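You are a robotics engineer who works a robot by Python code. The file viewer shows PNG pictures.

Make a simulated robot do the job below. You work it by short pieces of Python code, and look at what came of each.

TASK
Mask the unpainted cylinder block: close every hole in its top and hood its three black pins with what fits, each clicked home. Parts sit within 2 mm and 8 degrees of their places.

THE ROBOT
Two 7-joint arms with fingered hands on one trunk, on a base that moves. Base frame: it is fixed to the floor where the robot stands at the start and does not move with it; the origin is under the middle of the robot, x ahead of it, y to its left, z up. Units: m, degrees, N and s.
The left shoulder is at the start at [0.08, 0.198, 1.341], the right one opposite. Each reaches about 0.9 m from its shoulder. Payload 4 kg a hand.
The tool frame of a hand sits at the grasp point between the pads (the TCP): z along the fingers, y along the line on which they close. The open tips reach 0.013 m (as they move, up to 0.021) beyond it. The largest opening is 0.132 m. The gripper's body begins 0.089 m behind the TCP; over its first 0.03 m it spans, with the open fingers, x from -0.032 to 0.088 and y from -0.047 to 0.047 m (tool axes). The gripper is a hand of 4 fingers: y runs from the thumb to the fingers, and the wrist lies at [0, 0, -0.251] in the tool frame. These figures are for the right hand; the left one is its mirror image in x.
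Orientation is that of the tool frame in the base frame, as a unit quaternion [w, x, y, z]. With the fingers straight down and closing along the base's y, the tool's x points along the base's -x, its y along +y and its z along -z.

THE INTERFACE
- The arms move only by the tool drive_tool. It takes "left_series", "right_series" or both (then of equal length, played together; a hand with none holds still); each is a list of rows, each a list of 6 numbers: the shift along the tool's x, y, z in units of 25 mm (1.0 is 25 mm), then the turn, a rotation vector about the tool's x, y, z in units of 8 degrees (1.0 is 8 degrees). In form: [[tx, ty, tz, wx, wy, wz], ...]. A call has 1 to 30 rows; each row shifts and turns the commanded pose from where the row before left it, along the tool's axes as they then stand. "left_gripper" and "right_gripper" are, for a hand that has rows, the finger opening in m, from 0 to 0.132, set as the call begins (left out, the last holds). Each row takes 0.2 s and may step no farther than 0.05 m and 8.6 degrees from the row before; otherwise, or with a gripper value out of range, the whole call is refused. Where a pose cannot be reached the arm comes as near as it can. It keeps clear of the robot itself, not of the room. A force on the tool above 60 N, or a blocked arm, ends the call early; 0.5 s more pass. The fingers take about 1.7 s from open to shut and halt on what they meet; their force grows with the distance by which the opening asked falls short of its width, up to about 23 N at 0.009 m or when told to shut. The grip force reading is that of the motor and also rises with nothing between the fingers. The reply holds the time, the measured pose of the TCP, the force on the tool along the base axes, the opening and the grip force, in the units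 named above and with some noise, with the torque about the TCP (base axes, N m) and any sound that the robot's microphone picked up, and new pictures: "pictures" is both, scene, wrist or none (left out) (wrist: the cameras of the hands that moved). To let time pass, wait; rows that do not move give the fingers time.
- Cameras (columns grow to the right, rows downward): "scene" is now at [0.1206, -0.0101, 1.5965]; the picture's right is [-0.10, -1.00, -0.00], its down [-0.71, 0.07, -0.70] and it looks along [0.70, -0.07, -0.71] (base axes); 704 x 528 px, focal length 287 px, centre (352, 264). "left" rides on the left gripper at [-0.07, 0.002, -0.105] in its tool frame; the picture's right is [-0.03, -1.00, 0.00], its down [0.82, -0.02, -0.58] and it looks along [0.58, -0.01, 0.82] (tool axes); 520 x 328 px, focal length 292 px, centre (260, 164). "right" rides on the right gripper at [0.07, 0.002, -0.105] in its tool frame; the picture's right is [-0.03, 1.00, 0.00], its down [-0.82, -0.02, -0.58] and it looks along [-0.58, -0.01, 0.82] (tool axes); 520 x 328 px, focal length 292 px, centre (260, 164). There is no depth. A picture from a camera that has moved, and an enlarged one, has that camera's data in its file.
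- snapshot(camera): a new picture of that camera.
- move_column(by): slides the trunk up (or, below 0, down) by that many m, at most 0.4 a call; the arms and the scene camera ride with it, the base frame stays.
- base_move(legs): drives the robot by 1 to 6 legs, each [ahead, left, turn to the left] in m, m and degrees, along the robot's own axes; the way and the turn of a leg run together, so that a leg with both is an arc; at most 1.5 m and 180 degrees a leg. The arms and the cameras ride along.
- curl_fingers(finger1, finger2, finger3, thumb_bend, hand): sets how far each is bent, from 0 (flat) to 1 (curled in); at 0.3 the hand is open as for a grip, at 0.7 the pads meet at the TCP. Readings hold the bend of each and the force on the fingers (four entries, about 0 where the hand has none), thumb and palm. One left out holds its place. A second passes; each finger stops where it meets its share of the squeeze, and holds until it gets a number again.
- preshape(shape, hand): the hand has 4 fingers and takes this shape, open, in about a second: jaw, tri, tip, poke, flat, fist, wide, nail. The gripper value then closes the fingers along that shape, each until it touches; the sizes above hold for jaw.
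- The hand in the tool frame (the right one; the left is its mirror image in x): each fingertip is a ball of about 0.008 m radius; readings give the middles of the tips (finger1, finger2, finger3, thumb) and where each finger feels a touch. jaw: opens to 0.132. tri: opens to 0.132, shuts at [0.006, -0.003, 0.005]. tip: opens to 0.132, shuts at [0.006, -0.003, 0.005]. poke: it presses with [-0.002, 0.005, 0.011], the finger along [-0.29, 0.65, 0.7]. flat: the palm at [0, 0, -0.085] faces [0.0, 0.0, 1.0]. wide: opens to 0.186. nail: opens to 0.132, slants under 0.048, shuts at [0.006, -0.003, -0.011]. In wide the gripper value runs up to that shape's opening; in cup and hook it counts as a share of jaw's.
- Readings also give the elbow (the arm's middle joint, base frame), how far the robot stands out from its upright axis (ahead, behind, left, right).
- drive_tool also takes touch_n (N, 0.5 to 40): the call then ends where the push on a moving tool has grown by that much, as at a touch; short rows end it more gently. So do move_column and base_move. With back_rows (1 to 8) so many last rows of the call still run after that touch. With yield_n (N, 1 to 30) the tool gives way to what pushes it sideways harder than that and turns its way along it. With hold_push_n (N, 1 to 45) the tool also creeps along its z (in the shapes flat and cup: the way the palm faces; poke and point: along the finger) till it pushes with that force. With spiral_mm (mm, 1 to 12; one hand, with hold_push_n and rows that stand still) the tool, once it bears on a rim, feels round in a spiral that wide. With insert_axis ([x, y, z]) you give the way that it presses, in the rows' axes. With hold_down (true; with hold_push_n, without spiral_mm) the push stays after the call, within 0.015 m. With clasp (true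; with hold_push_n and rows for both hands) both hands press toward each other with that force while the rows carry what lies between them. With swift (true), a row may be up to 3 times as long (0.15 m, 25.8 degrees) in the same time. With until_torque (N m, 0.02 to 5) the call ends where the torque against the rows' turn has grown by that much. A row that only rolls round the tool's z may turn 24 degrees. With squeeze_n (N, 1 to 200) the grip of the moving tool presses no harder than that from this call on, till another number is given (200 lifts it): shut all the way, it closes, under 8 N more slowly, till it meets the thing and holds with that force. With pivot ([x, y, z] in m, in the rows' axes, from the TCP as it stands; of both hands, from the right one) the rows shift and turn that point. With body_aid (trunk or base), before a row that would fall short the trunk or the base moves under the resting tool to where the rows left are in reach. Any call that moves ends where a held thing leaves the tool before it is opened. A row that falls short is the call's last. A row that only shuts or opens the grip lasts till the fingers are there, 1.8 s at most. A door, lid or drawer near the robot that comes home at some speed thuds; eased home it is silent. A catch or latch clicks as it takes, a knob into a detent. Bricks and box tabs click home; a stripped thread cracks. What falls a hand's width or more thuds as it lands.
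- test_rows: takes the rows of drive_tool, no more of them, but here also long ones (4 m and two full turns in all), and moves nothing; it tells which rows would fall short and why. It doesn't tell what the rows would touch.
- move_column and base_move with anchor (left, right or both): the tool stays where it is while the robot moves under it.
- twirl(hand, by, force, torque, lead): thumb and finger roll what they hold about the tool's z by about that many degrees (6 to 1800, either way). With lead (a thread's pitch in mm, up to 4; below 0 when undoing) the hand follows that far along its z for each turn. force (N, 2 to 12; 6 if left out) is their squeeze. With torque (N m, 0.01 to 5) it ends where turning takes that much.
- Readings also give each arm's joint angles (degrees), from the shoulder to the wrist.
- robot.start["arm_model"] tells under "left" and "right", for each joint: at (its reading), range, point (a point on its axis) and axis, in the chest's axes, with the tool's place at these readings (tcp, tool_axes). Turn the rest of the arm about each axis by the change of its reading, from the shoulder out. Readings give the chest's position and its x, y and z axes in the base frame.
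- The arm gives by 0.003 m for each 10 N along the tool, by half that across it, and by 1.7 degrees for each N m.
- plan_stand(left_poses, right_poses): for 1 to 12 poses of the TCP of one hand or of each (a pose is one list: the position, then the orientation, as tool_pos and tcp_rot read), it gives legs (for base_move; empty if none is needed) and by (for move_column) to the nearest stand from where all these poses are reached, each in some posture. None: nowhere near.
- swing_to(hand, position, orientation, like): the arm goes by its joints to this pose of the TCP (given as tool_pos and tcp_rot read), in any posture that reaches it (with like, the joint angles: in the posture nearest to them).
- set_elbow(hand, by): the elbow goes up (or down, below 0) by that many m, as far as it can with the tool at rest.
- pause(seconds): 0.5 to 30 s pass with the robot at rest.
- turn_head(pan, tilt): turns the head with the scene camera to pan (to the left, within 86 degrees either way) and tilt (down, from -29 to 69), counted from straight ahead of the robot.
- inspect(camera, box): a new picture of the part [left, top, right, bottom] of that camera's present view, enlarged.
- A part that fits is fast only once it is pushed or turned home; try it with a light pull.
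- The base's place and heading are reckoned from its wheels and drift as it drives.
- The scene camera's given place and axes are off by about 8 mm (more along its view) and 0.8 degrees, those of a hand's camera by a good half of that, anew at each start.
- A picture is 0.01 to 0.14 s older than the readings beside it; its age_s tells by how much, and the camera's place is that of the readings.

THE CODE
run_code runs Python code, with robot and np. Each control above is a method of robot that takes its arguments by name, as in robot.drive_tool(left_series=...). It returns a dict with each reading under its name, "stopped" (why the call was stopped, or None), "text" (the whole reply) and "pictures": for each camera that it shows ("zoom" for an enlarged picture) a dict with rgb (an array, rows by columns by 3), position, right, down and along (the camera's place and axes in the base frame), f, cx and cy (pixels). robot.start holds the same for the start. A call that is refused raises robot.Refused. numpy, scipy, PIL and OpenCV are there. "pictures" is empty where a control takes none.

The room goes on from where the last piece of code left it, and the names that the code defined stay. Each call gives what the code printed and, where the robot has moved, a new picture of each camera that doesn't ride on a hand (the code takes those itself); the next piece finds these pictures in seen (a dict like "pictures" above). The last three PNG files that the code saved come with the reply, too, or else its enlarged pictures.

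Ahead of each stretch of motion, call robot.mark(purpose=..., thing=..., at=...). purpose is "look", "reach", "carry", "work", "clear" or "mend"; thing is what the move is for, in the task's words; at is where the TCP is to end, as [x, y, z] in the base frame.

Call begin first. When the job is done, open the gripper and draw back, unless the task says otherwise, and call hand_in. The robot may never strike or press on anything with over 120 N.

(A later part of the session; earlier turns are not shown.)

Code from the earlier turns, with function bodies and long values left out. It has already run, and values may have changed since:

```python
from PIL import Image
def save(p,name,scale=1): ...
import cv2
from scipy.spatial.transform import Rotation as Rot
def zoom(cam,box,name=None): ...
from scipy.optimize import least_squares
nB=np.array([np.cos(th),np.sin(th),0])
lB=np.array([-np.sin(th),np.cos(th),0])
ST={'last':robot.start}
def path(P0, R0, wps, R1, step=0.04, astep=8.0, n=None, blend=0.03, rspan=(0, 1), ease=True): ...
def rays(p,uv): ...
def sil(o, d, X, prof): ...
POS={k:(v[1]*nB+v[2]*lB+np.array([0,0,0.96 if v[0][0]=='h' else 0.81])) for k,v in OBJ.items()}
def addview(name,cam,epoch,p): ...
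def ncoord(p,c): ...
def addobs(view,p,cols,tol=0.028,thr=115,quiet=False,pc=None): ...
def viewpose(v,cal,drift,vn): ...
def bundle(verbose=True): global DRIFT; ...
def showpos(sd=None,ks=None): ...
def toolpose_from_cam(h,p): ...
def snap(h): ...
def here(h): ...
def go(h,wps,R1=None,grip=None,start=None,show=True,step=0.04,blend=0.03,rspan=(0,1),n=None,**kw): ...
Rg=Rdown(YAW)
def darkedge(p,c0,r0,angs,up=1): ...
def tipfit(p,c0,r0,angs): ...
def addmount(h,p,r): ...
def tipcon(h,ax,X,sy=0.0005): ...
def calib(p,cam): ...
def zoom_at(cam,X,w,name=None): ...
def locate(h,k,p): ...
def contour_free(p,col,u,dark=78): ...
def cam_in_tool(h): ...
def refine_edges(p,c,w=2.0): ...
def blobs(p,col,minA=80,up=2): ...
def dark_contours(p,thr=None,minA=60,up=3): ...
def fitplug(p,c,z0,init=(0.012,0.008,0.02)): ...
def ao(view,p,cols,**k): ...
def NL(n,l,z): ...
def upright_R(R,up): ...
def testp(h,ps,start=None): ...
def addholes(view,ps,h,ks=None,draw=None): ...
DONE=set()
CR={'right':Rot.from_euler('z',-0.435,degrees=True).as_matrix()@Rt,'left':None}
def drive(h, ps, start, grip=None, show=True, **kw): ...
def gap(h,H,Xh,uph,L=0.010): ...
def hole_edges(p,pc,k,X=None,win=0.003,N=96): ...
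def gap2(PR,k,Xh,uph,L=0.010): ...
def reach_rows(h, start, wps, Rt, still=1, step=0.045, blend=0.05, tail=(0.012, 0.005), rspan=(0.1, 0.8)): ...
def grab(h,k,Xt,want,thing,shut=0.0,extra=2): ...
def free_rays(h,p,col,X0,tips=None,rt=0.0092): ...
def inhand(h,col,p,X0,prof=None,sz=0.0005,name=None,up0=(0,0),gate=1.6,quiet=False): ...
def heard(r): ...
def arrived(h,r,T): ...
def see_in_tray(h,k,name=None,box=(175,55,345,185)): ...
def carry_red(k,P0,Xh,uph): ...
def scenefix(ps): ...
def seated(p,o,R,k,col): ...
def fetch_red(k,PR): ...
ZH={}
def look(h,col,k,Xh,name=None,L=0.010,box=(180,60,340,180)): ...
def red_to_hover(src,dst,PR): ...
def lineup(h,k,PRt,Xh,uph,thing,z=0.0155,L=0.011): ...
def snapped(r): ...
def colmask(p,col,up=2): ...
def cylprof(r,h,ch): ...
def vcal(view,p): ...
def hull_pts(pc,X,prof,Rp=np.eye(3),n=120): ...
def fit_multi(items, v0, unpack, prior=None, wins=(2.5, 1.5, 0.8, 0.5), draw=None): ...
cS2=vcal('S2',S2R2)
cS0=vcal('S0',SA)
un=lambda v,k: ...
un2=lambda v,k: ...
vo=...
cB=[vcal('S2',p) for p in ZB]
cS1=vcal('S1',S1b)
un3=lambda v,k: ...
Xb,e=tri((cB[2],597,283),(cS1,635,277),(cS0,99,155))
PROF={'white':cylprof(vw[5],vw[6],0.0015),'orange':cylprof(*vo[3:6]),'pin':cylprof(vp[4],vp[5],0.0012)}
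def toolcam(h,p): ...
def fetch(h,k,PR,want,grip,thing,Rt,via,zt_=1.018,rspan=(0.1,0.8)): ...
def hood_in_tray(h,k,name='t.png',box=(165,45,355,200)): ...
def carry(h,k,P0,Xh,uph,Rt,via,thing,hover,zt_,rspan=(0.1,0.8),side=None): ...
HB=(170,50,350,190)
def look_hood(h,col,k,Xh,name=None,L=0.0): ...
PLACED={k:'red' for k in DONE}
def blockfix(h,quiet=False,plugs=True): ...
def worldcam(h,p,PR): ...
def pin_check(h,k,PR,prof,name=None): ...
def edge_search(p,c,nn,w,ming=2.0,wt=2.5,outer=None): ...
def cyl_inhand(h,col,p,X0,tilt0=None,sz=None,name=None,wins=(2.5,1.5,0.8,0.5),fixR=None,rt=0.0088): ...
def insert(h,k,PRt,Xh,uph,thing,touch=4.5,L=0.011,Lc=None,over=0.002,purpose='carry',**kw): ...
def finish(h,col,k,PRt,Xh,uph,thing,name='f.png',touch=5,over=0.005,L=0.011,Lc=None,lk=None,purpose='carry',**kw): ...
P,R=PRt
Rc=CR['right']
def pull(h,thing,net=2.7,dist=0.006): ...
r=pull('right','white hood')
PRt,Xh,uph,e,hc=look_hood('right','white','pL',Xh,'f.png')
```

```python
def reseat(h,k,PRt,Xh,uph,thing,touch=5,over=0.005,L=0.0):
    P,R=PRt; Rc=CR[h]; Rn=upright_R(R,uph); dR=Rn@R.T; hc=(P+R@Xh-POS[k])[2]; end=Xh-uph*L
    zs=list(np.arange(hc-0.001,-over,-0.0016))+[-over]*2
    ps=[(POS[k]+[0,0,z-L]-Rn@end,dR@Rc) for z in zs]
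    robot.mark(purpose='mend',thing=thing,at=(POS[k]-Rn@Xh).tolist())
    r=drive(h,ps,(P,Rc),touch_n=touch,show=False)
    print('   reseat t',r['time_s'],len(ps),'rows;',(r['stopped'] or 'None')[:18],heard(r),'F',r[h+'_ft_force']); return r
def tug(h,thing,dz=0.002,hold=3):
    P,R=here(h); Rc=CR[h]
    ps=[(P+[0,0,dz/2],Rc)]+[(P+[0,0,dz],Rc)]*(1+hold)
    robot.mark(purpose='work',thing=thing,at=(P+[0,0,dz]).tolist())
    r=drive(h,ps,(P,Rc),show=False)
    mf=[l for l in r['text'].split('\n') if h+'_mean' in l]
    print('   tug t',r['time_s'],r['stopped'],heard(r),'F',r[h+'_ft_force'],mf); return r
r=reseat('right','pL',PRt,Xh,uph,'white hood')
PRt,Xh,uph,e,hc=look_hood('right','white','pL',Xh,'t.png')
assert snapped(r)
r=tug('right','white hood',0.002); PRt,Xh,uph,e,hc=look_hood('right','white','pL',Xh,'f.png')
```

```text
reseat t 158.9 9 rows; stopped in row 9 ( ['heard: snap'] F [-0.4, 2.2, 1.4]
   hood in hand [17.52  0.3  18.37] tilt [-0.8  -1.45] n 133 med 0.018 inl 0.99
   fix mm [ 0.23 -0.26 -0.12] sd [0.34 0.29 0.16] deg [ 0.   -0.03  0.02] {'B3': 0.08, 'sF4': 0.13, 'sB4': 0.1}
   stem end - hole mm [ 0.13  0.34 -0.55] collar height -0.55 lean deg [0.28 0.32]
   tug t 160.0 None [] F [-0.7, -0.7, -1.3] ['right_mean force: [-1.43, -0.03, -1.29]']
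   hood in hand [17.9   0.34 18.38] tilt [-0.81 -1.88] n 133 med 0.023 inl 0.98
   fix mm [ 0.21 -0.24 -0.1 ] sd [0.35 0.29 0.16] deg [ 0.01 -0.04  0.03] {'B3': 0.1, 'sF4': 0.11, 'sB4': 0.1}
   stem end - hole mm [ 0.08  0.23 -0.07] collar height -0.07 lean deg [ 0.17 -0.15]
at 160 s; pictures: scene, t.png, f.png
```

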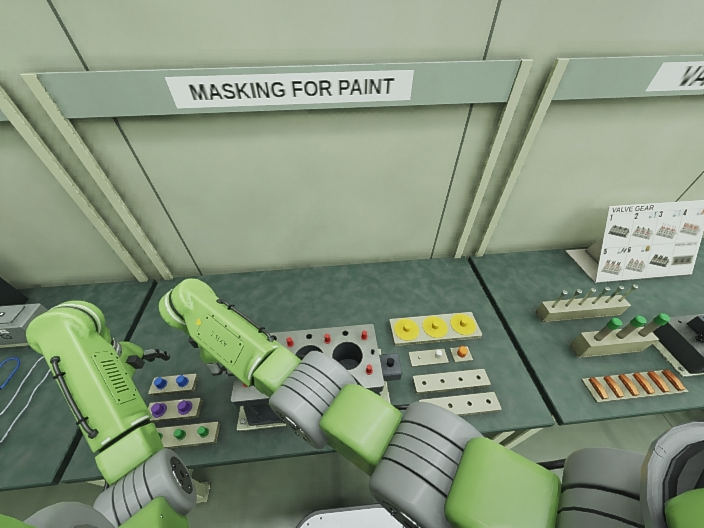

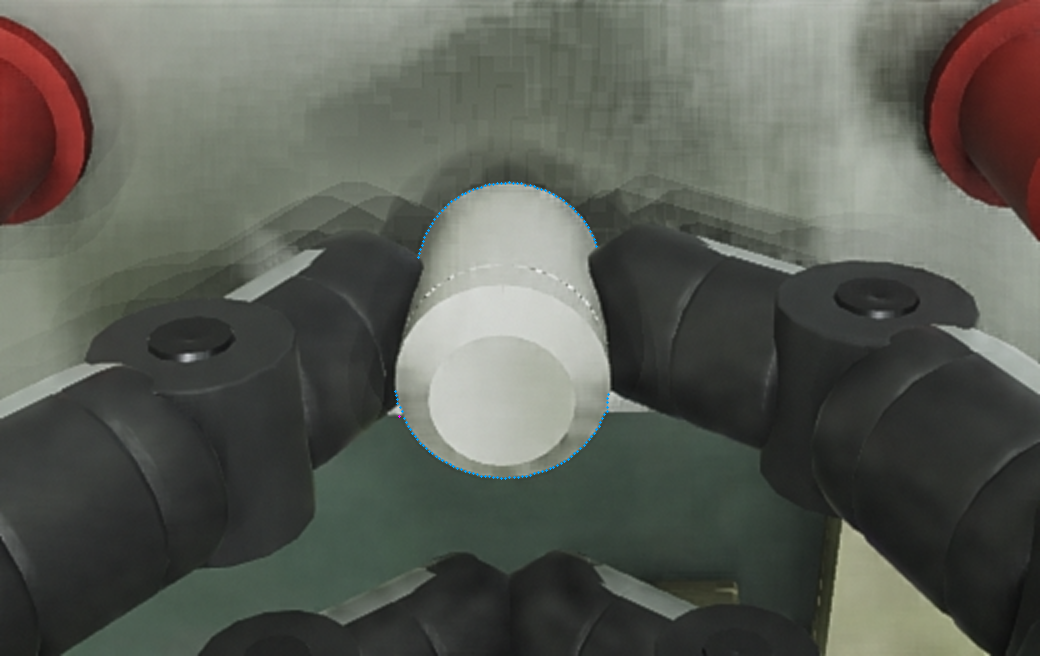

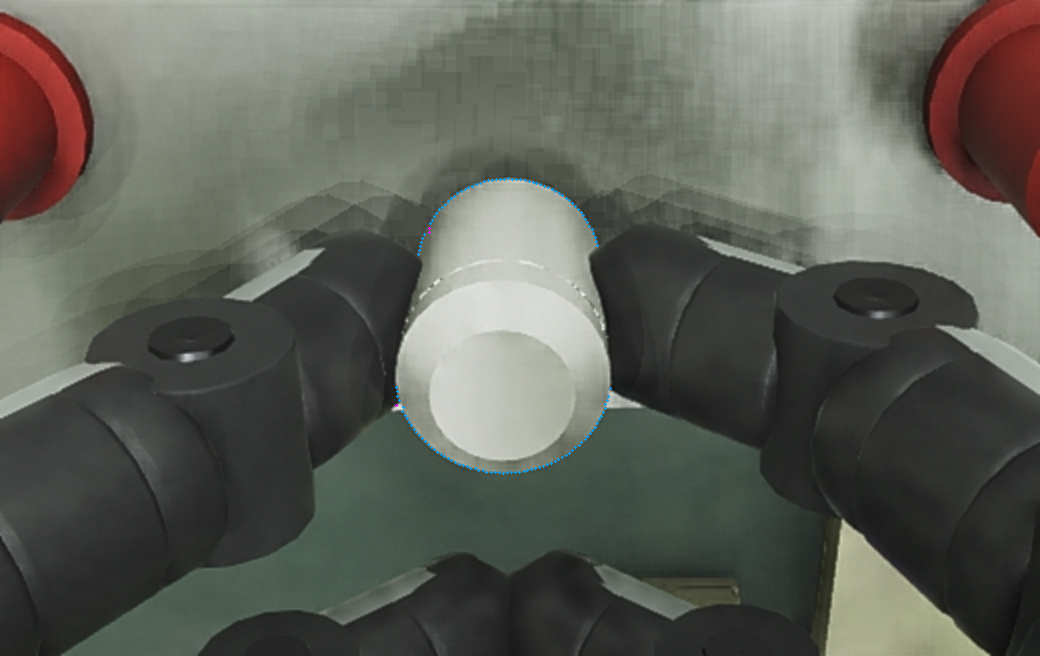

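```python
DONE.add('pL'); PLACED['pL']='white'
fetch('right','w2',PRt,[0.018,0,0.0195],0.034,'white hood',Rg,[NL(0.65,-0.17,1.018)])
Xt=hood_in_tray('right','w2','s.png')
assert np.linalg.norm(Xt-[0.018,0,0.0195])<0.006
zz=float(np.clip(Xt[2],0.018,0.021))
P0=grab('right','w2',Xt,[0.0179,0,zz],'white hood',extra=3); ZH['right']=zz-0.0005
Xh,uph=cyl_inhand('right','white',zoom('right',HB),[0.018,0.0,ZH['right']],sz=0.0004,name='f.png')
assert abs(Xh[0]-0.018)<0.003 and uph[2]<-0.99
TILT={}
carry('right','pR',P0,Xh,uph,Rg,[NL(0.645,-0.17,1.015)],'white hood',0.022,1.016)
PRt,Xh,uph,e,hc=look_hood('right','white','pR',Xh,'t.png'); pin_check('right','pR',PRt,PROF['pin'])
Rpb=zoom('right',[130,0,390,164]); RpbPR=PRt
```

```text
20 every row is in reach
   t 166.2 None [] miss [2.7 0.  0.5] F [-0.4, -0.8, 0.1] ff [0.1, 0.1, 0.0, 0.1, 0.0, 0.0] g 0.0 []
   expected [18.77  2.7  19.98]
   hood in hand [18.8   2.93 20.84] tilt [0. 0.] n 194 med 0.032 inl 0.93
   grip t 168.7 None ff [14.4, 0.0, 0.1, 0.1, 14.5, 0.0] F [-0.7, 0.0, -0.6] tips [[0.0182, 0.0118, 0.0041], [-0.0174, 0.0062, 0.004], [-0.0179, -0.0035, 0.0051], [0.0195, -0.0149, 0.0049]] []
   hood in hand [17.52  0.13 20.29] tilt [-0.96  0.63] n 131 med 0.024 inl 0.99
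11 every row is in reach
   t 172.1 None [] miss [1.5 0.7 0.8] F [0.8, -0.1, -0.9] ff [14.4, 0.1, 0.0, 0.1, 14.4, 0.0] g 16.0 []
   hood in hand [17.66  0.06 20.28] tilt [-1.3   0.96] n 131 med 0.024 inl 1.0
   fix mm [-1.27 -0.68 -0.84] sd [0.12 0.06 0.1 ] deg [ 0.01 -0.1   0.01] {'B1': 0.22, 'mF1': 0.05, 'mB1': 0.06, 'B2': 0.19, 'mF2': 0.04, 'mB2': 0.08, 'B3': 0.23, 'mF3': 0.12, 'mB3': 0.11}
   stem end - hole mm [3.400e-01 2.000e-02 2.195e+01] collar height 21.95 lean deg [0.36 0.03]
   pin seen at [-0.08 -0.4   0.  ] from 67 points
at 172 s; pictures: scene, s.png, f.png, t.png
```

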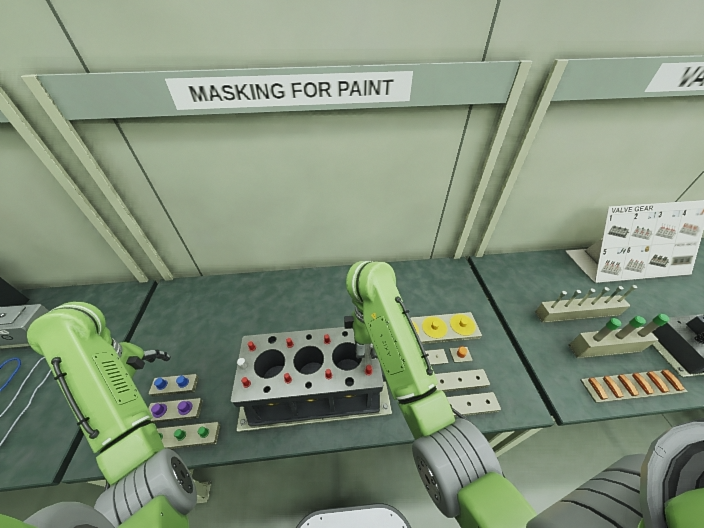

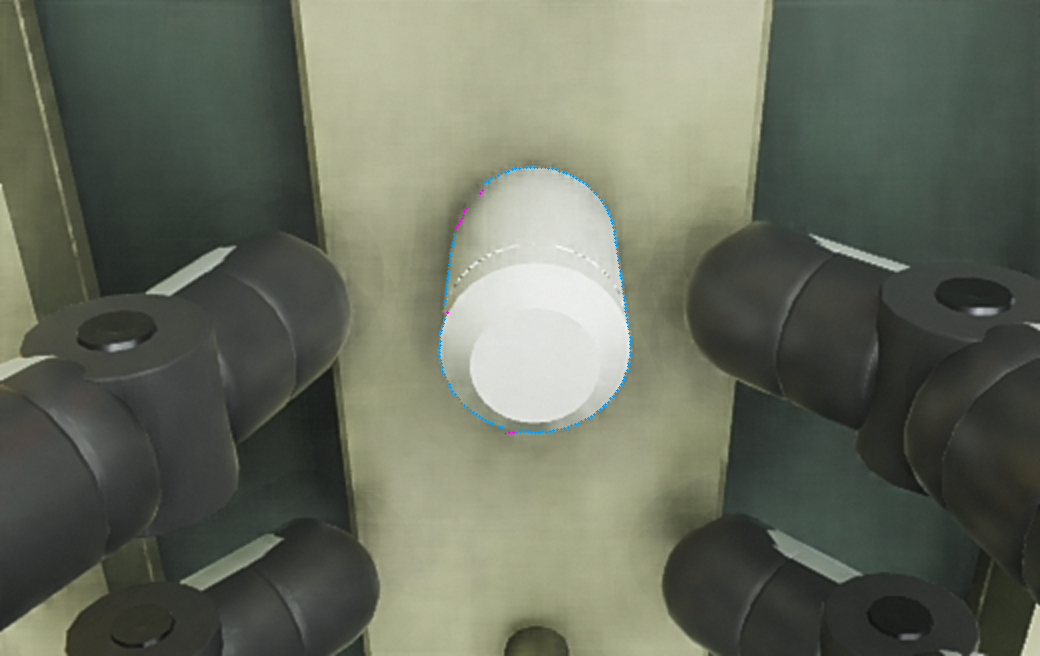

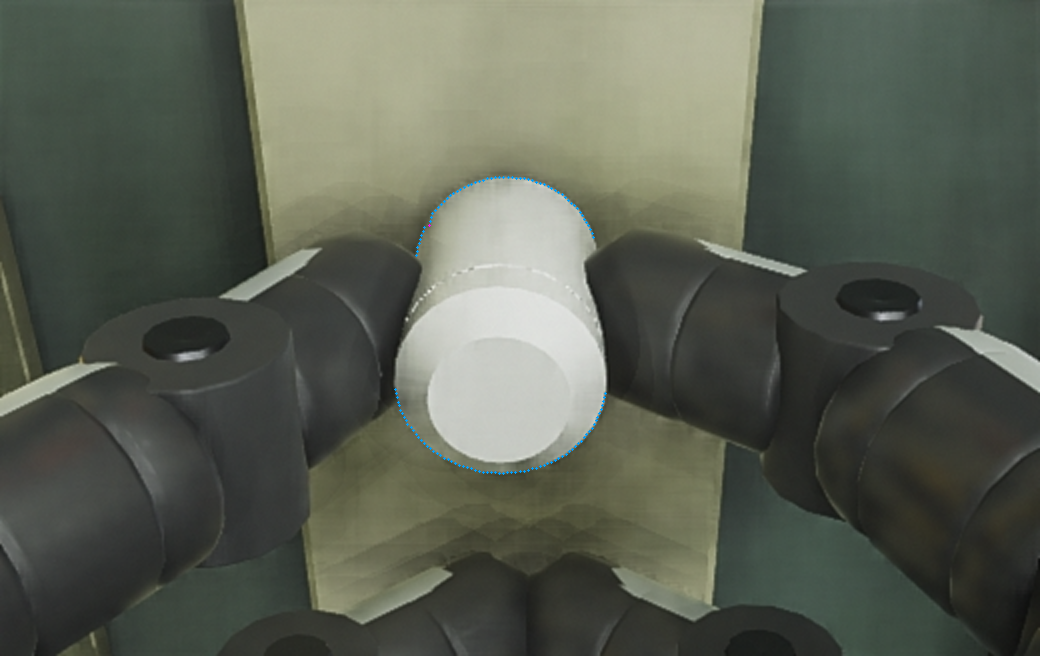

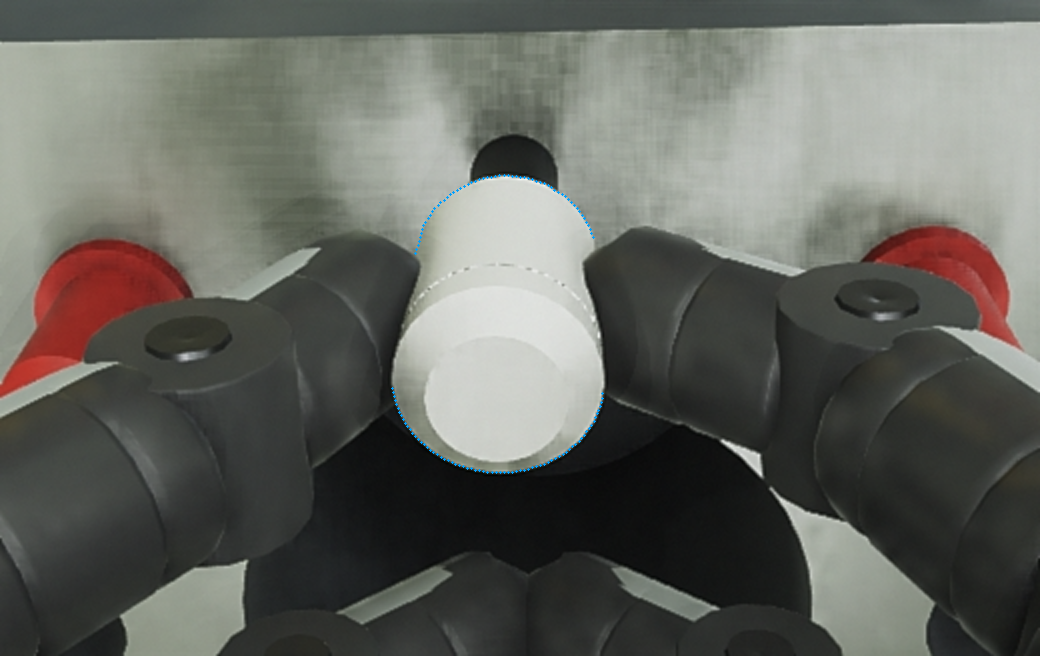

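```python
def meanF(r,h):
    return np.array(r.get(h+'_mean force',r[h+'_ft_force']))
def finish(h,col,k,PRt,Xh,uph,thing,name='f.png',touch=5,over=0.005,L=0.011,Lc=None,lk=None,purpose='carry',dz=0.0025,hmax=0.0028,**kw):
    lk=lk or look; Lc=L if Lc is None else Lc
    e,hc=gap2(PRt,k,Xh,uph,L); lean=np.degrees(np.arccos(min(1,(PRt[1]@uph)[2])))
    if (np.linalg.norm(e[:2])>0.002 or lean>3) and hc>Lc+0.0045:
        lineup(h,k,PRt,Xh,uph,thing,z=Lc+0.0045,L=L); PRt,Xh,uph,e,hc=lk(h,col,k,Xh,name,L=L); ST['st']=(PRt,Xh,uph,e,hc)
    for i in range(3):
        r=insert(h,k,PRt,Xh,uph,thing,touch=touch,over=over,L=L,Lc=Lc,purpose=purpose if i==0 else 'mend',**kw)
        PRt,Xh,uph,e,hc=lk(h,col,k,Xh,name,L=L); ST['st']=(PRt,Xh,uph,e,hc)
        if snapped(r) or not (r['stopped'] and hc>0.005 and 0.0007<np.linalg.norm(e[:2])<0.004): break
    assert snapped(r) and hc<hmax, 'not home'
    f0=max(0,r[h+'_ft_force'][2]) if not r['stopped'] else 0
    r=tug(h,thing,dz+0.0009*f0,hold=2); PRt,Xh,uph,e,hc2=lk(h,col,k,Xh,name,L=L); ST['st']=(PRt,Xh,uph,e,hc2)
    assert not heard(r) and meanF(r,h)[2]<-0.7 and hc2<hmax and hc2-hc<0.0015, 'pull not shown'
    DONE.add(k); PLACED[k]=col; return PRt
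PRt=finish('right','white','pR',PRt,Xh,uph,'white hood',L=0.0,Lc=0.0135,lk=look_hood,dz=0.0022)
```

```text
stem end - hole mm [3.400e-01 2.000e-02 2.195e+01] collar height 21.95 lean deg [0.36 0.03]
   insert t 175.0 13 rows; stopped in row 12  ['heard: snap'] F [0.6, 1.3, 2.3] ff [15.1, 0.1, 0.1, 0.0, 15.5, 0.0]
   hood in hand [17.32 -0.14 20.3 ] tilt [-1.09  1.53] n 127 med 0.022 inl 0.98
   fix mm [-0.92 -0.77  0.61] sd [0.23 0.12 0.12] deg [ 0.12 -0.22 -0.08] {'B1': 0.29, 'mF1': 0.05, 'mB1': 0.1, 'B2': 0.18, 'mB2': 0.08, 'sF2': 0.14}
   stem end - hole mm [ 0.11  0.23 -0.51] collar height -0.51 lean deg [0.29 0.77]
   tug t 175.8 None [] F [1.0, 1.8, -2.9] ['right_mean force: [1.72, 1.14, -2.03]']
   hood in hand [17.56 -0.24 20.31] tilt [-1.    0.98] n 130 med 0.019 inl 0.99
   fix mm [-0.43 -0.34 -0.67] sd [0.26 0.12 0.14] deg [-0.01 -0.12 -0.  ] {'B1': 0.16, 'mF1': 0.06, 'mB1': 0.11, 'B2': 0.21, 'sF2': 0.17}
   stem end - hole mm [ 0.01  0.07 -0.05] collar height -0.05 lean deg [0.06 0.08]
at 176 s; pictures: scene, f.png
```

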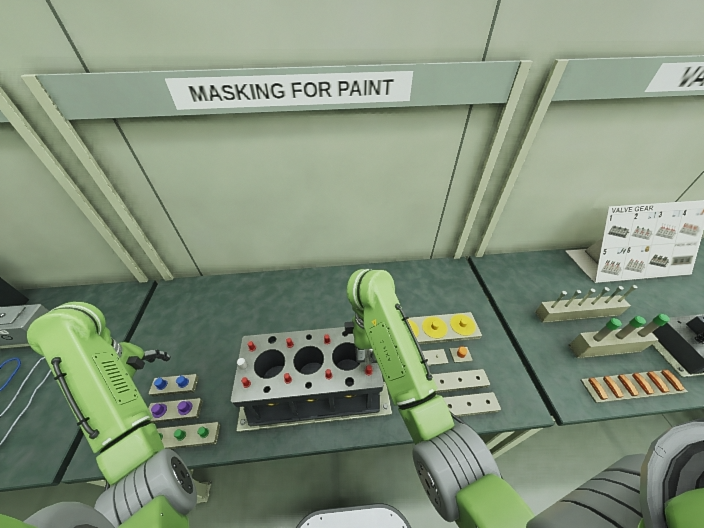

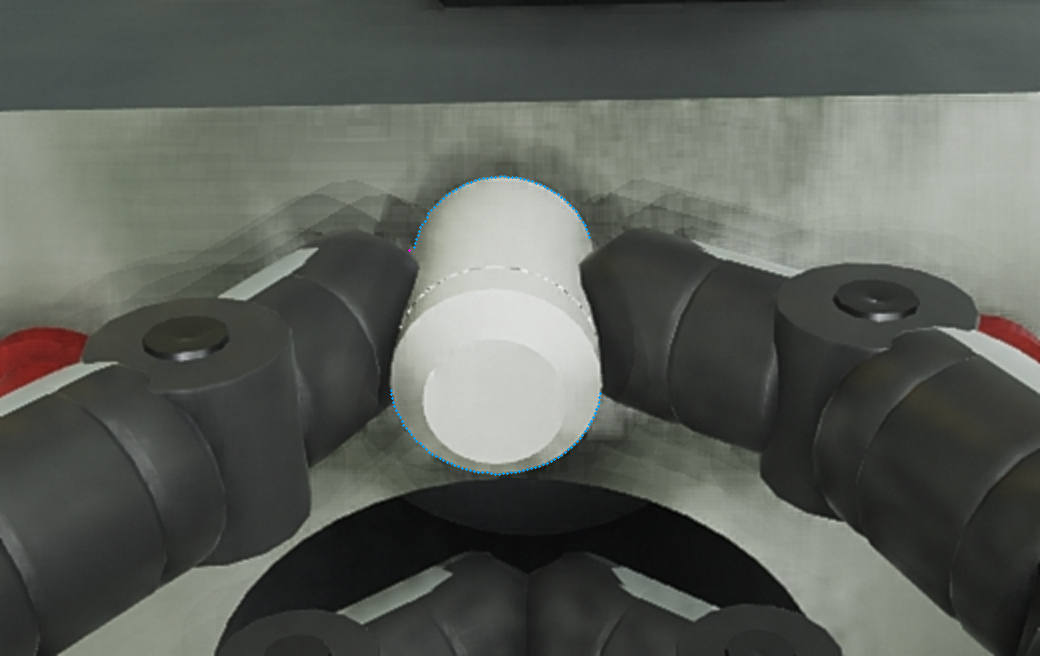

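```python
un4=lambda v,k:(np.array(v[:3]),cylprof(v[3],v[4],0.002))
pri=lambda v:np.array([(v[3]-0.0095)/0.001,(v[4]-0.016)/0.002])
def fit_multi(items,v0,unpack,prior=None,wins=(2.5,1.5,0.8,0.5),draw=None,ming=2.0,crop=60):
    v=np.array(v0,float)
    for wmm in wins:
        E=[]
        for pc,key in items:
            X,prof=unpack(v,key); c,nn=hull_pts(pc,X,prof); ppm=pc['f']/((X-pc['position'])@pc['along'])/1000
            q,ok=edge_search(pc,c,nn,max(1.5,wmm*ppm),ming=ming); E.append((pc,key,q[ok],rays(pc,q[ok])))
        def f(v): return np.concatenate([sil(pc['position'],d,*unpack(v,key))*1000 for pc,key,q,d in E]+([prior(v)] if prior else []))
        s=least_squares(f,v,x_scale=0.001,loss='cauchy',f_scale=max(0.15,wmm/4),bounds=(v-0.004,v+0.004)); v=s.x
    tiles=[]
    for pc,key,q,d in E:
        e=sil(pc['position'],d,*unpack(v,key))*1000; print('    ',key,len(q),'med',np.median(np.abs(e)).round(2),end=';')
        c=hull_pts(pc,*unpack(v,key))[0]; m=c.mean(0); hw=np.abs(c-m).max()*1.4; sc=160/hw
        im=cv2.warpAffine(np.asarray(pc['rgb']).astype(np.uint8),np.array([[sc,0,160-(m[0]-0.5)*sc],[0,sc,160-(m[1]-0.5)*sc]]),(320,320),flags=cv2.INTER_CUBIC)
        for a in c[::2]: cv2.circle(im,(int(round((a[0]-m[0])*sc+160)),int(round((a[1]-m[1])*sc+160))),1,(255,0,255),-1)
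        tiles.append(im)
    print()
    if draw: Image.fromarray(np.concatenate(tiles[:4],1)).save(draw)
    return v
vb=fit_multi([(cB[2],'pB'),(cS1,'pB'),(cS0,'pB'),(cS2,'pB')],[Xb[0],Xb[1],Xb[2]-0.016,0.0095,0.016],un4,prior=pri,draw='pb.png',wins=(2,1.5,1,0.6,0.6)); print(vb.round(4),'n %.4f l %.4f'%(vb[:2]@nB[:2],vb[:2]@lB[:2]))
save(snap('right'),'R.png',2); save(Rpb,'Rpb.png',2)
```

```text
pB 117 med 0.07;     pB 120 med 0.09;     pB 119 med 0.08;     pB 118 med 0.04;
[ 0.5658 -0.2676  0.928   0.0099  0.0169] n 0.6182 l -0.0980
at 176 s; pictures: pb.png, R.png, Rpb.png
```

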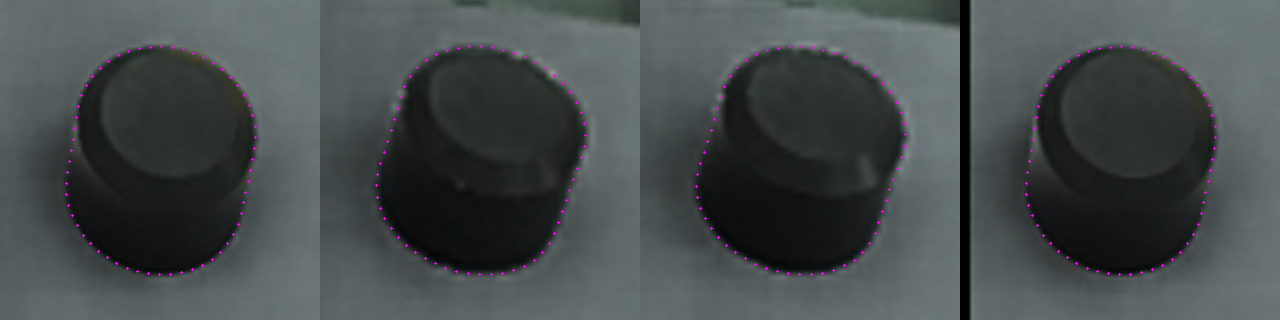

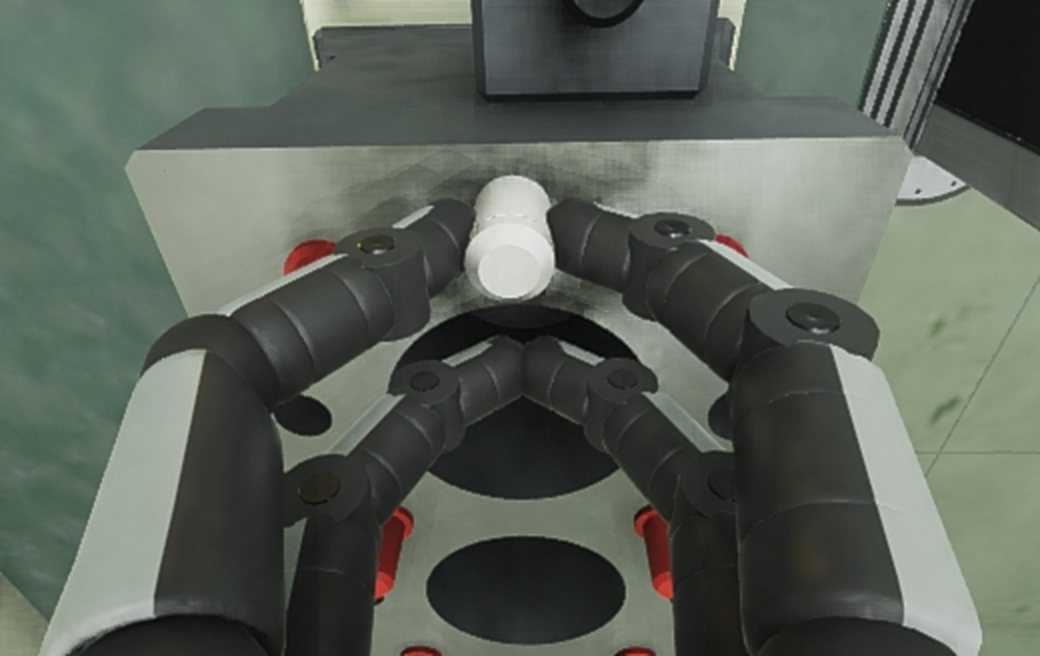

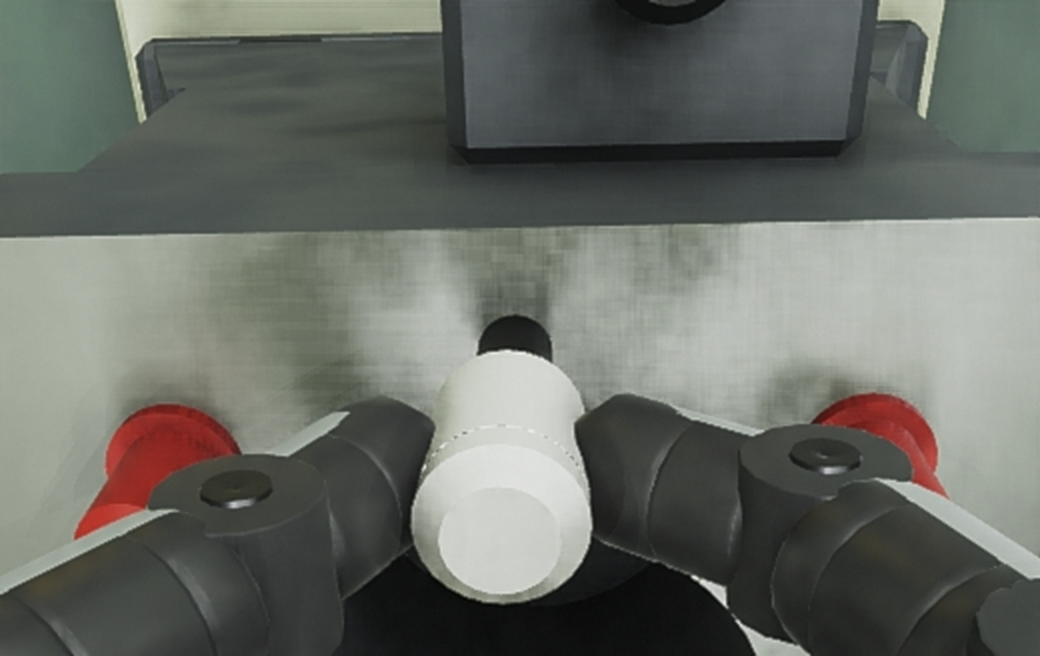

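```python
c1=worldcam('right',zoom('right',[250,0,350,63]),PRt); c2=worldcam('right',Rpb,RpbPR)
def fit_pb(items):
    v=vb.copy()
    for wmm in (1.2,0.8,0.5):
        E=[]
        for pc in items:
            X,prof=un4(v,0); c,nn=hull_pts(pc,X,prof,n=160); ppm=pc['f']/((X-pc['position'])@pc['along'])/1000
            q,ok=edge_search(pc,c,nn,max(1.5,wmm*ppm)); E.append((pc,rays(pc,q[ok])))
        v=least_squares(lambda v:np.concatenate([sil(pc['position'],d,*un4(v,0))*1000 for pc,d in E]+[pri(v)]),v,x_scale=0.001,loss='cauchy',f_scale=0.2).x
    print([(len(d),np.median(np.abs(sil(pc['position'],d,*un4(v,0))*1000)).round(2)) for pc,d in E]); return v
vb2=fit_pb([cB[2],cS1,cS0,cS2,c1,c2]); print(vb2.round(4),'n %.4f l %.4f'%(vb2[:2]@nB[:2],vb2[:2]@lB[:2]))
POS['pB']=vb2[:3].copy(); PROF['bigpin']=un4(vb2,0)[1]
fetch('right','or',PRt,[-0.018,0,0.020],0.044,'orange hood',Rg,[NL(0.65,-0.17,1.015)])
HBo=(160,95,360,260)
Xt=hood_in_tray('right','or','s.png',box=HBo)
```

```text
[(157, np.float64(0.06)), (160, np.float64(0.09)), (160, np.float64(0.08)), (157, np.float64(0.06)), (46, np.float64(0.07)), (33, np.float64(0.1))]
[ 0.5658 -0.2676  0.928   0.0098  0.0171] n 0.6181 l -0.0980
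15 every row is in reach
   t 180.9 None [] miss [1.6 0.3 3.7] F [0.9, -0.4, -0.1] ff [0.0, 0.0, 0.0, 0.0, 0.0, 0.1] g 0.1 []
   expected [-17.43   1.45  23.55]
   hood in hand [-17.71   2.19  22.68] tilt [0. 0.] n 199 med 0.05 inl 0.99
at 181 s; pictures: scene, s.png
```

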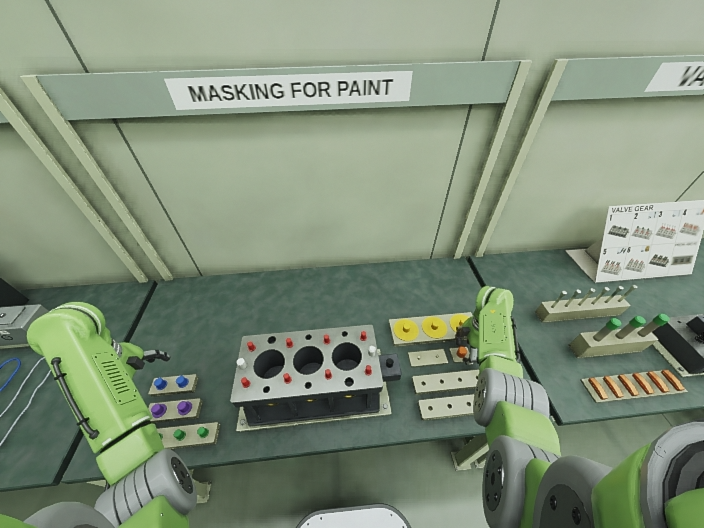

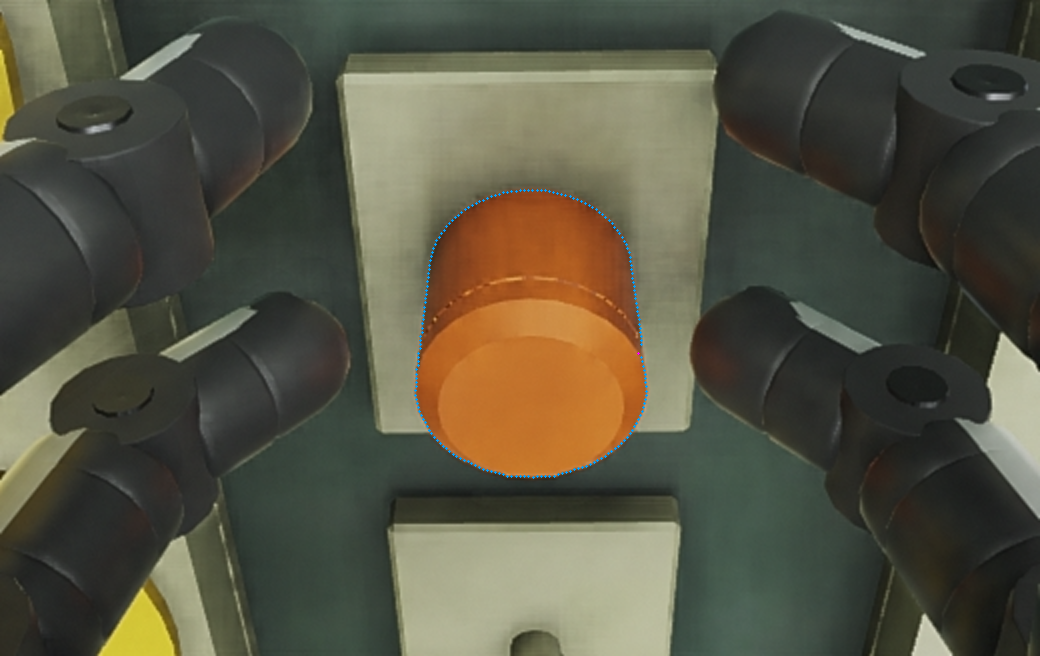

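```python
PROF['orange']=cylprof(vo[3],0.0277,0.003)
zz=0.0205
P0=grab('right','or',Xt,[-0.018,0,zz],'orange hood',extra=3); ZH['right']=zz-0.0005
Xh,uph=cyl_inhand('right','orange',zoom('right',HBo),[-0.018,0.0,ZH['right']],sz=0.0004,name='f.png')
print(ST['last']['right_finger forces'])
assert abs(Xh[0]+0.018)<0.003 and uph[2]<-0.99
TILT={}; HB=HBo
Rt=upright_R(Rg,uph); T=POS['pB']+[0,0,0.026]-Rt@Xh; CR['right']=here('right')[1]
ps=[(P0+[0,0,0.005],CR['right']),(P0+[0,0,0.016],CR['right'])]
ps+=path(*ps[-1],[P0+[0,0,0.07],T-0.06*lB+[0,0,0.012],T],Rt,blend=0.04,step=0.045,rspan=(0.1,0.8))
t=testp('right',ps); print(len(ps),t); assert 'every row' in t
robot.mark(purpose='carry',thing='orange hood',at=T.tolist())
r=drive('right',ps,(P0,CR['right']),show=False); arrived('right',r,T)
PRt,Xh,uph,e,hc=look_hood('right','orange','pB',Xh,'t.png'); save(snap('right'),'R.png',2)
```

```text
grip t 187.0 None ff [0.0, 12.8, 13.5, 0.0, 0.0, 0.0] F [0.4, -0.8, -0.8] tips [[0.0182, 0.0056, 0.0059], [-0.0185, 0.018, 0.0046], [-0.0174, -0.0178, 0.0041], [0.0193, -0.0036, 0.0045]] []
   hood in hand [-18.94   0.53  19.87] tilt [0.45 1.38] n 135 med 0.027 inl 0.96
[0.0, 12.8, 13.5, 0.0, 0.0, 0.0]
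11 every row is in reach
   t 189.7 None [] miss [-3.7  1.7  3. ] F [-0.8, 0.1, 0.5] ff [0.1, 13.3, 13.4, 0.1, 0.0, 0.0] g 15.5 []
   hood in hand [-18.9    0.59  19.94] tilt [0.16 1.08] n 137 med 0.046 inl 0.96
   fix mm [-0.44 -0.85 -0.77] sd [0.29 0.23 0.33] deg [ 0.09 -0.14 -0.04] {'B1': 0.19, 'mF1': 0.09, 'sF1': 0.12}
   stem end - hole mm [-3.98  0.93 28.15] collar height 28.15 lean deg [ 0.28 -0.38]
at 190 s; pictures: scene, f.png, t.png, R.png
```

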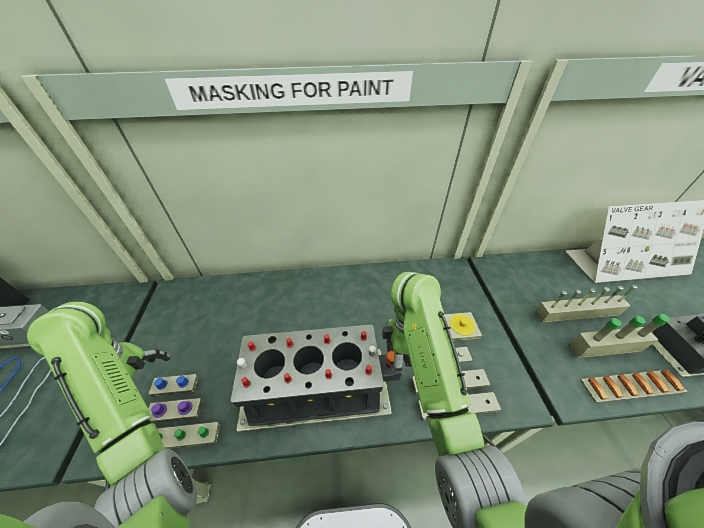

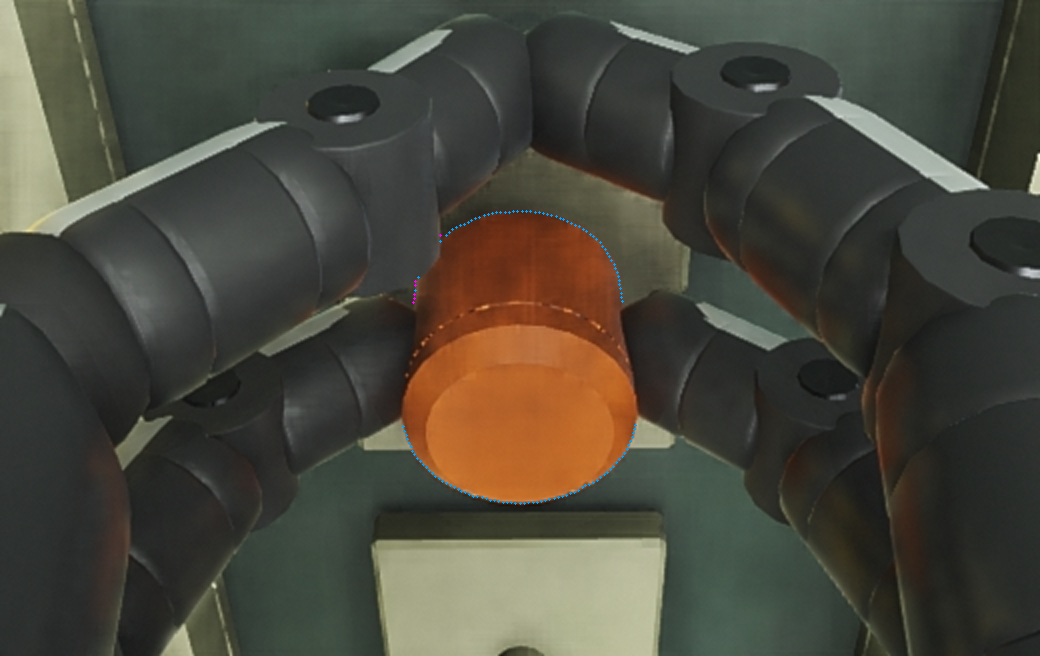

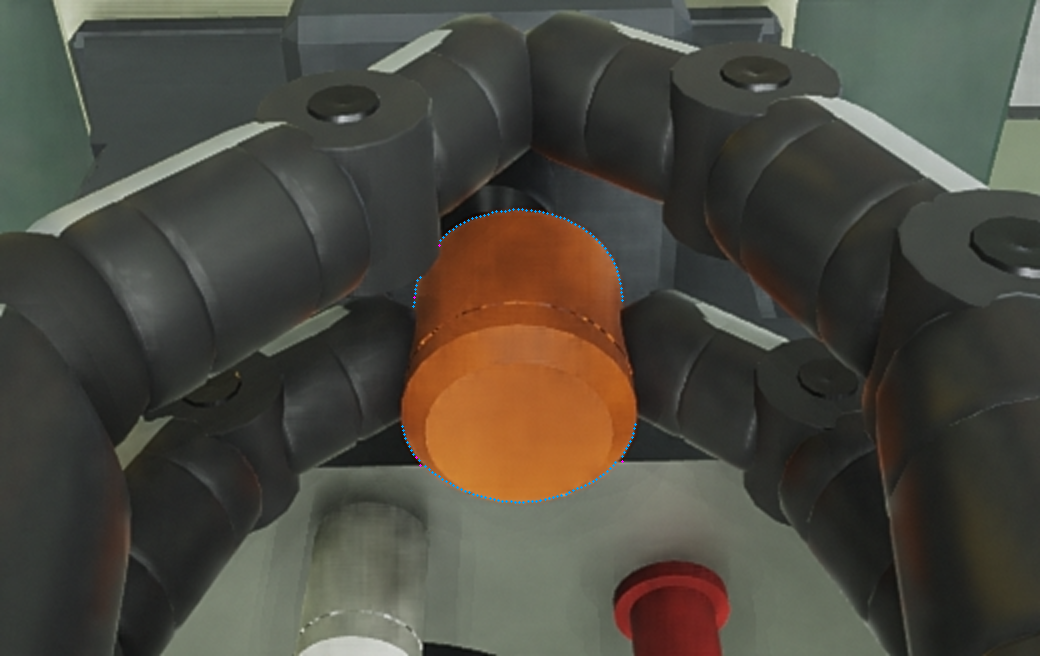

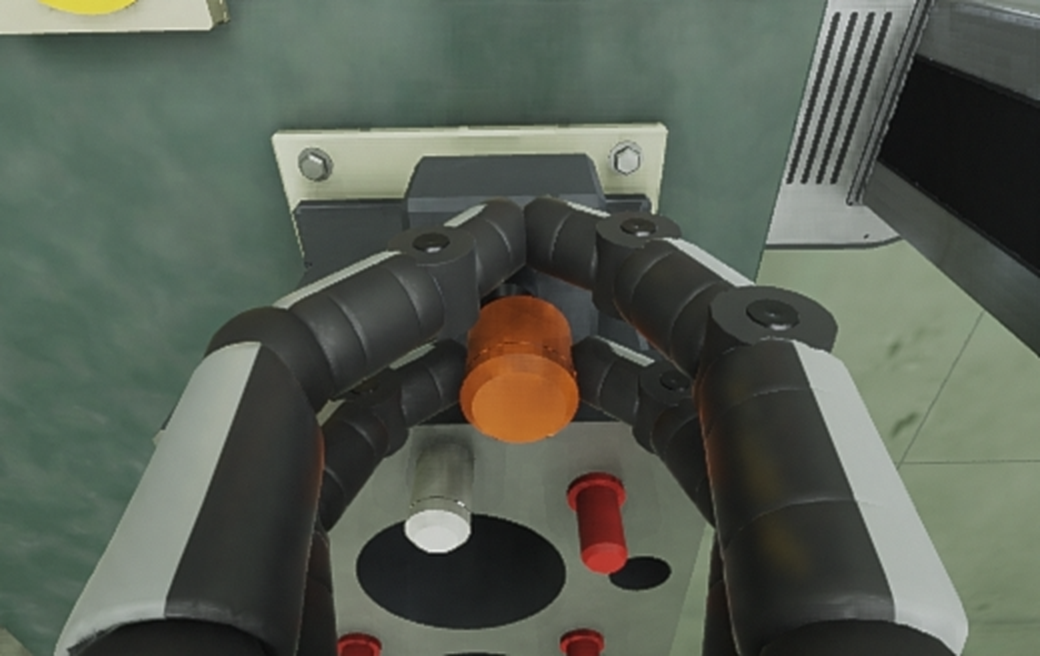

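```python
PRt=finish('right','orange','pB',PRt,Xh,uph,'orange hood',L=0.0,Lc=0.0175,lk=look_hood,dz=0.0022,touch=6,over=0.006)
```

```text
stem end - hole mm [-3.98  0.93 28.15] collar height 28.15 lean deg [ 0.28 -0.38]
   hood in hand [-18.75   0.62  19.61] tilt [-0.01  0.69] n 137 med 0.057 inl 0.99
   fix mm [-0.51 -0.09  0.78] sd [0.31 0.26 0.42] deg [ 0.19 -0.01 -0.03] {'B1': 0.16, 'mF1': 0.07, 'sF1': 0.17}
   stem end - hole mm [ 0.97 -1.22 21.91] collar height 21.91 lean deg [ 0.43 -0.95]
   insert t 193.7 13 rows; stopped in row 10  ['heard: snap'] F [-1.2, 3.0, 3.0] ff [0.0, 15.7, 13.4, 0.1, 0.0, 0.1]
   hood in hand [-18.58   1.52  19.62] tilt [0.41 4.46] n 140 med 0.048 inl 0.93
   fix mm [-1.22 -0.97 -0.38] sd [0.3  0.25 0.39] deg [ 0.12 -0.05 -0.06] {'B1': 0.17, 'mF1': 0.06, 'sF1': 0.14}
   stem end - hole mm [-0.22 -0.07  0.36] collar height 0.36 lean deg [0.96 2.69]
   tug t 194.5 None [] F [-1.0, 3.9, -2.0] ['right_mean force: [-1.34, 3.99, -2.22]']
   hood in hand [-18.73   1.49  19.91] tilt [0.46 3.34] n 142 med 0.032 inl 0.94
   fix mm [-0.24 -1.39 -1.05] sd [0.31 0.25 0.4 ] deg [ 0.11 -0.16 -0.11] {'B1': 0.16, 'mF1': 0.05, 'sF1': 0.14}
   stem end - hole mm [-0.22 -0.15  0.72] collar height 0.72 lean deg [0.75 1.76]
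at 195 s; pictures: scene, f.png
```

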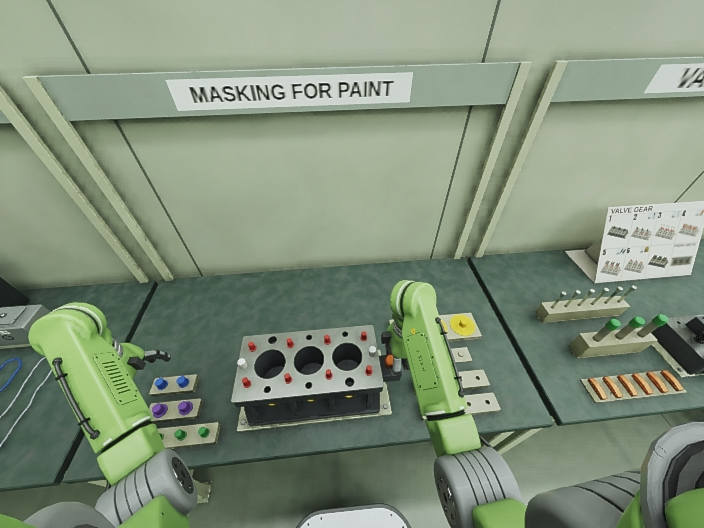

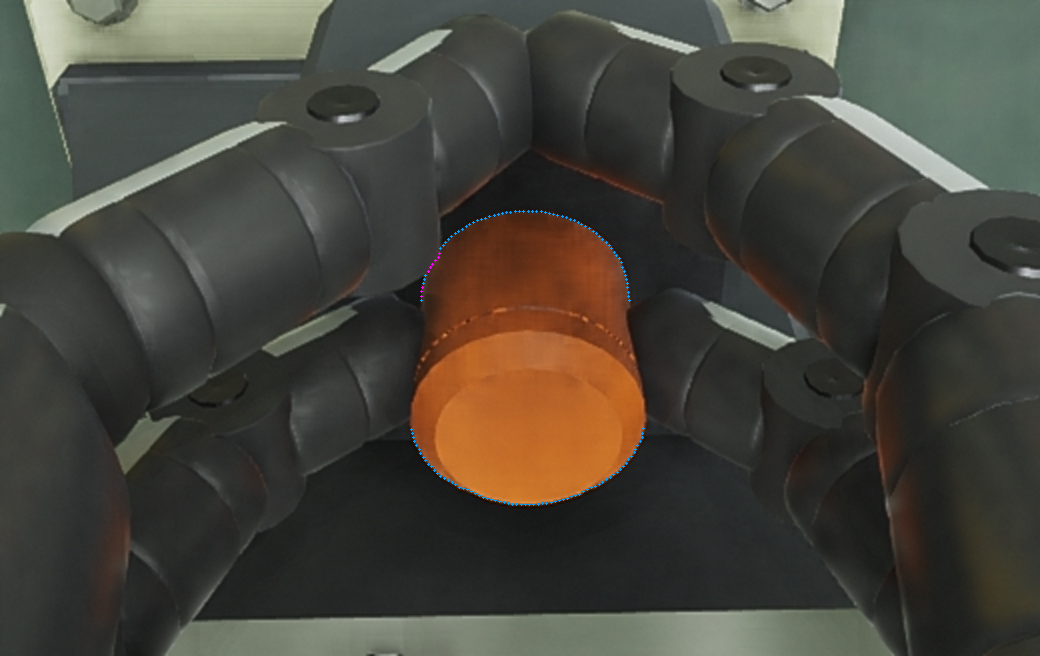

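```python
print(ST['last']['chest position'],ST['last']['trunk travel left (down, up)'])
showpos(None,['y1','y2','y3'])
P,R=here('right')
for k,dst in [('y1','B3'),('y2','B2'),('y3','B1'),('y3','B3')]:
    T=POS[k]-Rg@np.array([0.018,0,0.018]); H=POS[dst]+[0,0,0.025]-Rg@np.array([0.018,0,0.018])
    ps=[(P+[0,0,0.05],R),(T+[0,0,0.07],Rg),(T,Rg)]
    print(k,testp('right',ps)[:330])
    ps=[(P+[0,0,0.05],R),(NL(0.68,-0.17,1.03),Rg),(np.r_[H[:2],1.03],Rg),(H,Rg)]
    print(dst,testp('right',ps)[:330])
```

```text
[0.1694, -0.0075, 1.4008] [-0.811, 0.029]
y1 [ 0.707  -0.4143  0.7983] n 0.7949 l -0.1992 
y2 [ 0.6797 -0.5106  0.7983] n 0.7957 l -0.2993 
y3 [ 0.6524 -0.6066  0.7983] n 0.7965 l -0.3991 
y1 every row is in reach
B3 every row is in reach
y2 right hand would fall short: row 3 (row 3: the arm is stretched; short by 0.018 m and 0.0 degrees; the last pose is in reach with the trunk moved by -0.15 m; with body_aid the robot looks for a place from which the rows are in reach)
B2 every row is in reach
y3 right hand would fall short: row 2, 3 (row 2: the arm is stretched; short by 0.005 m and 0.0 degrees; the last pose is in reach with the trunk moved by -0.1 m; with body_aid the robot looks for a place from which the rows are in reach)
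B1 every row is in reach
y3 right hand would fall short: row 2, 3 (row 2: the arm is stretched; short by 0.005 m and 0.0 degrees; the last pose is in reach with the trunk moved by -0.1 m; with body_aid the robot looks for a place from which the rows are in reach)
B3 every row is in reach
at 195 s; pictures: scene
```

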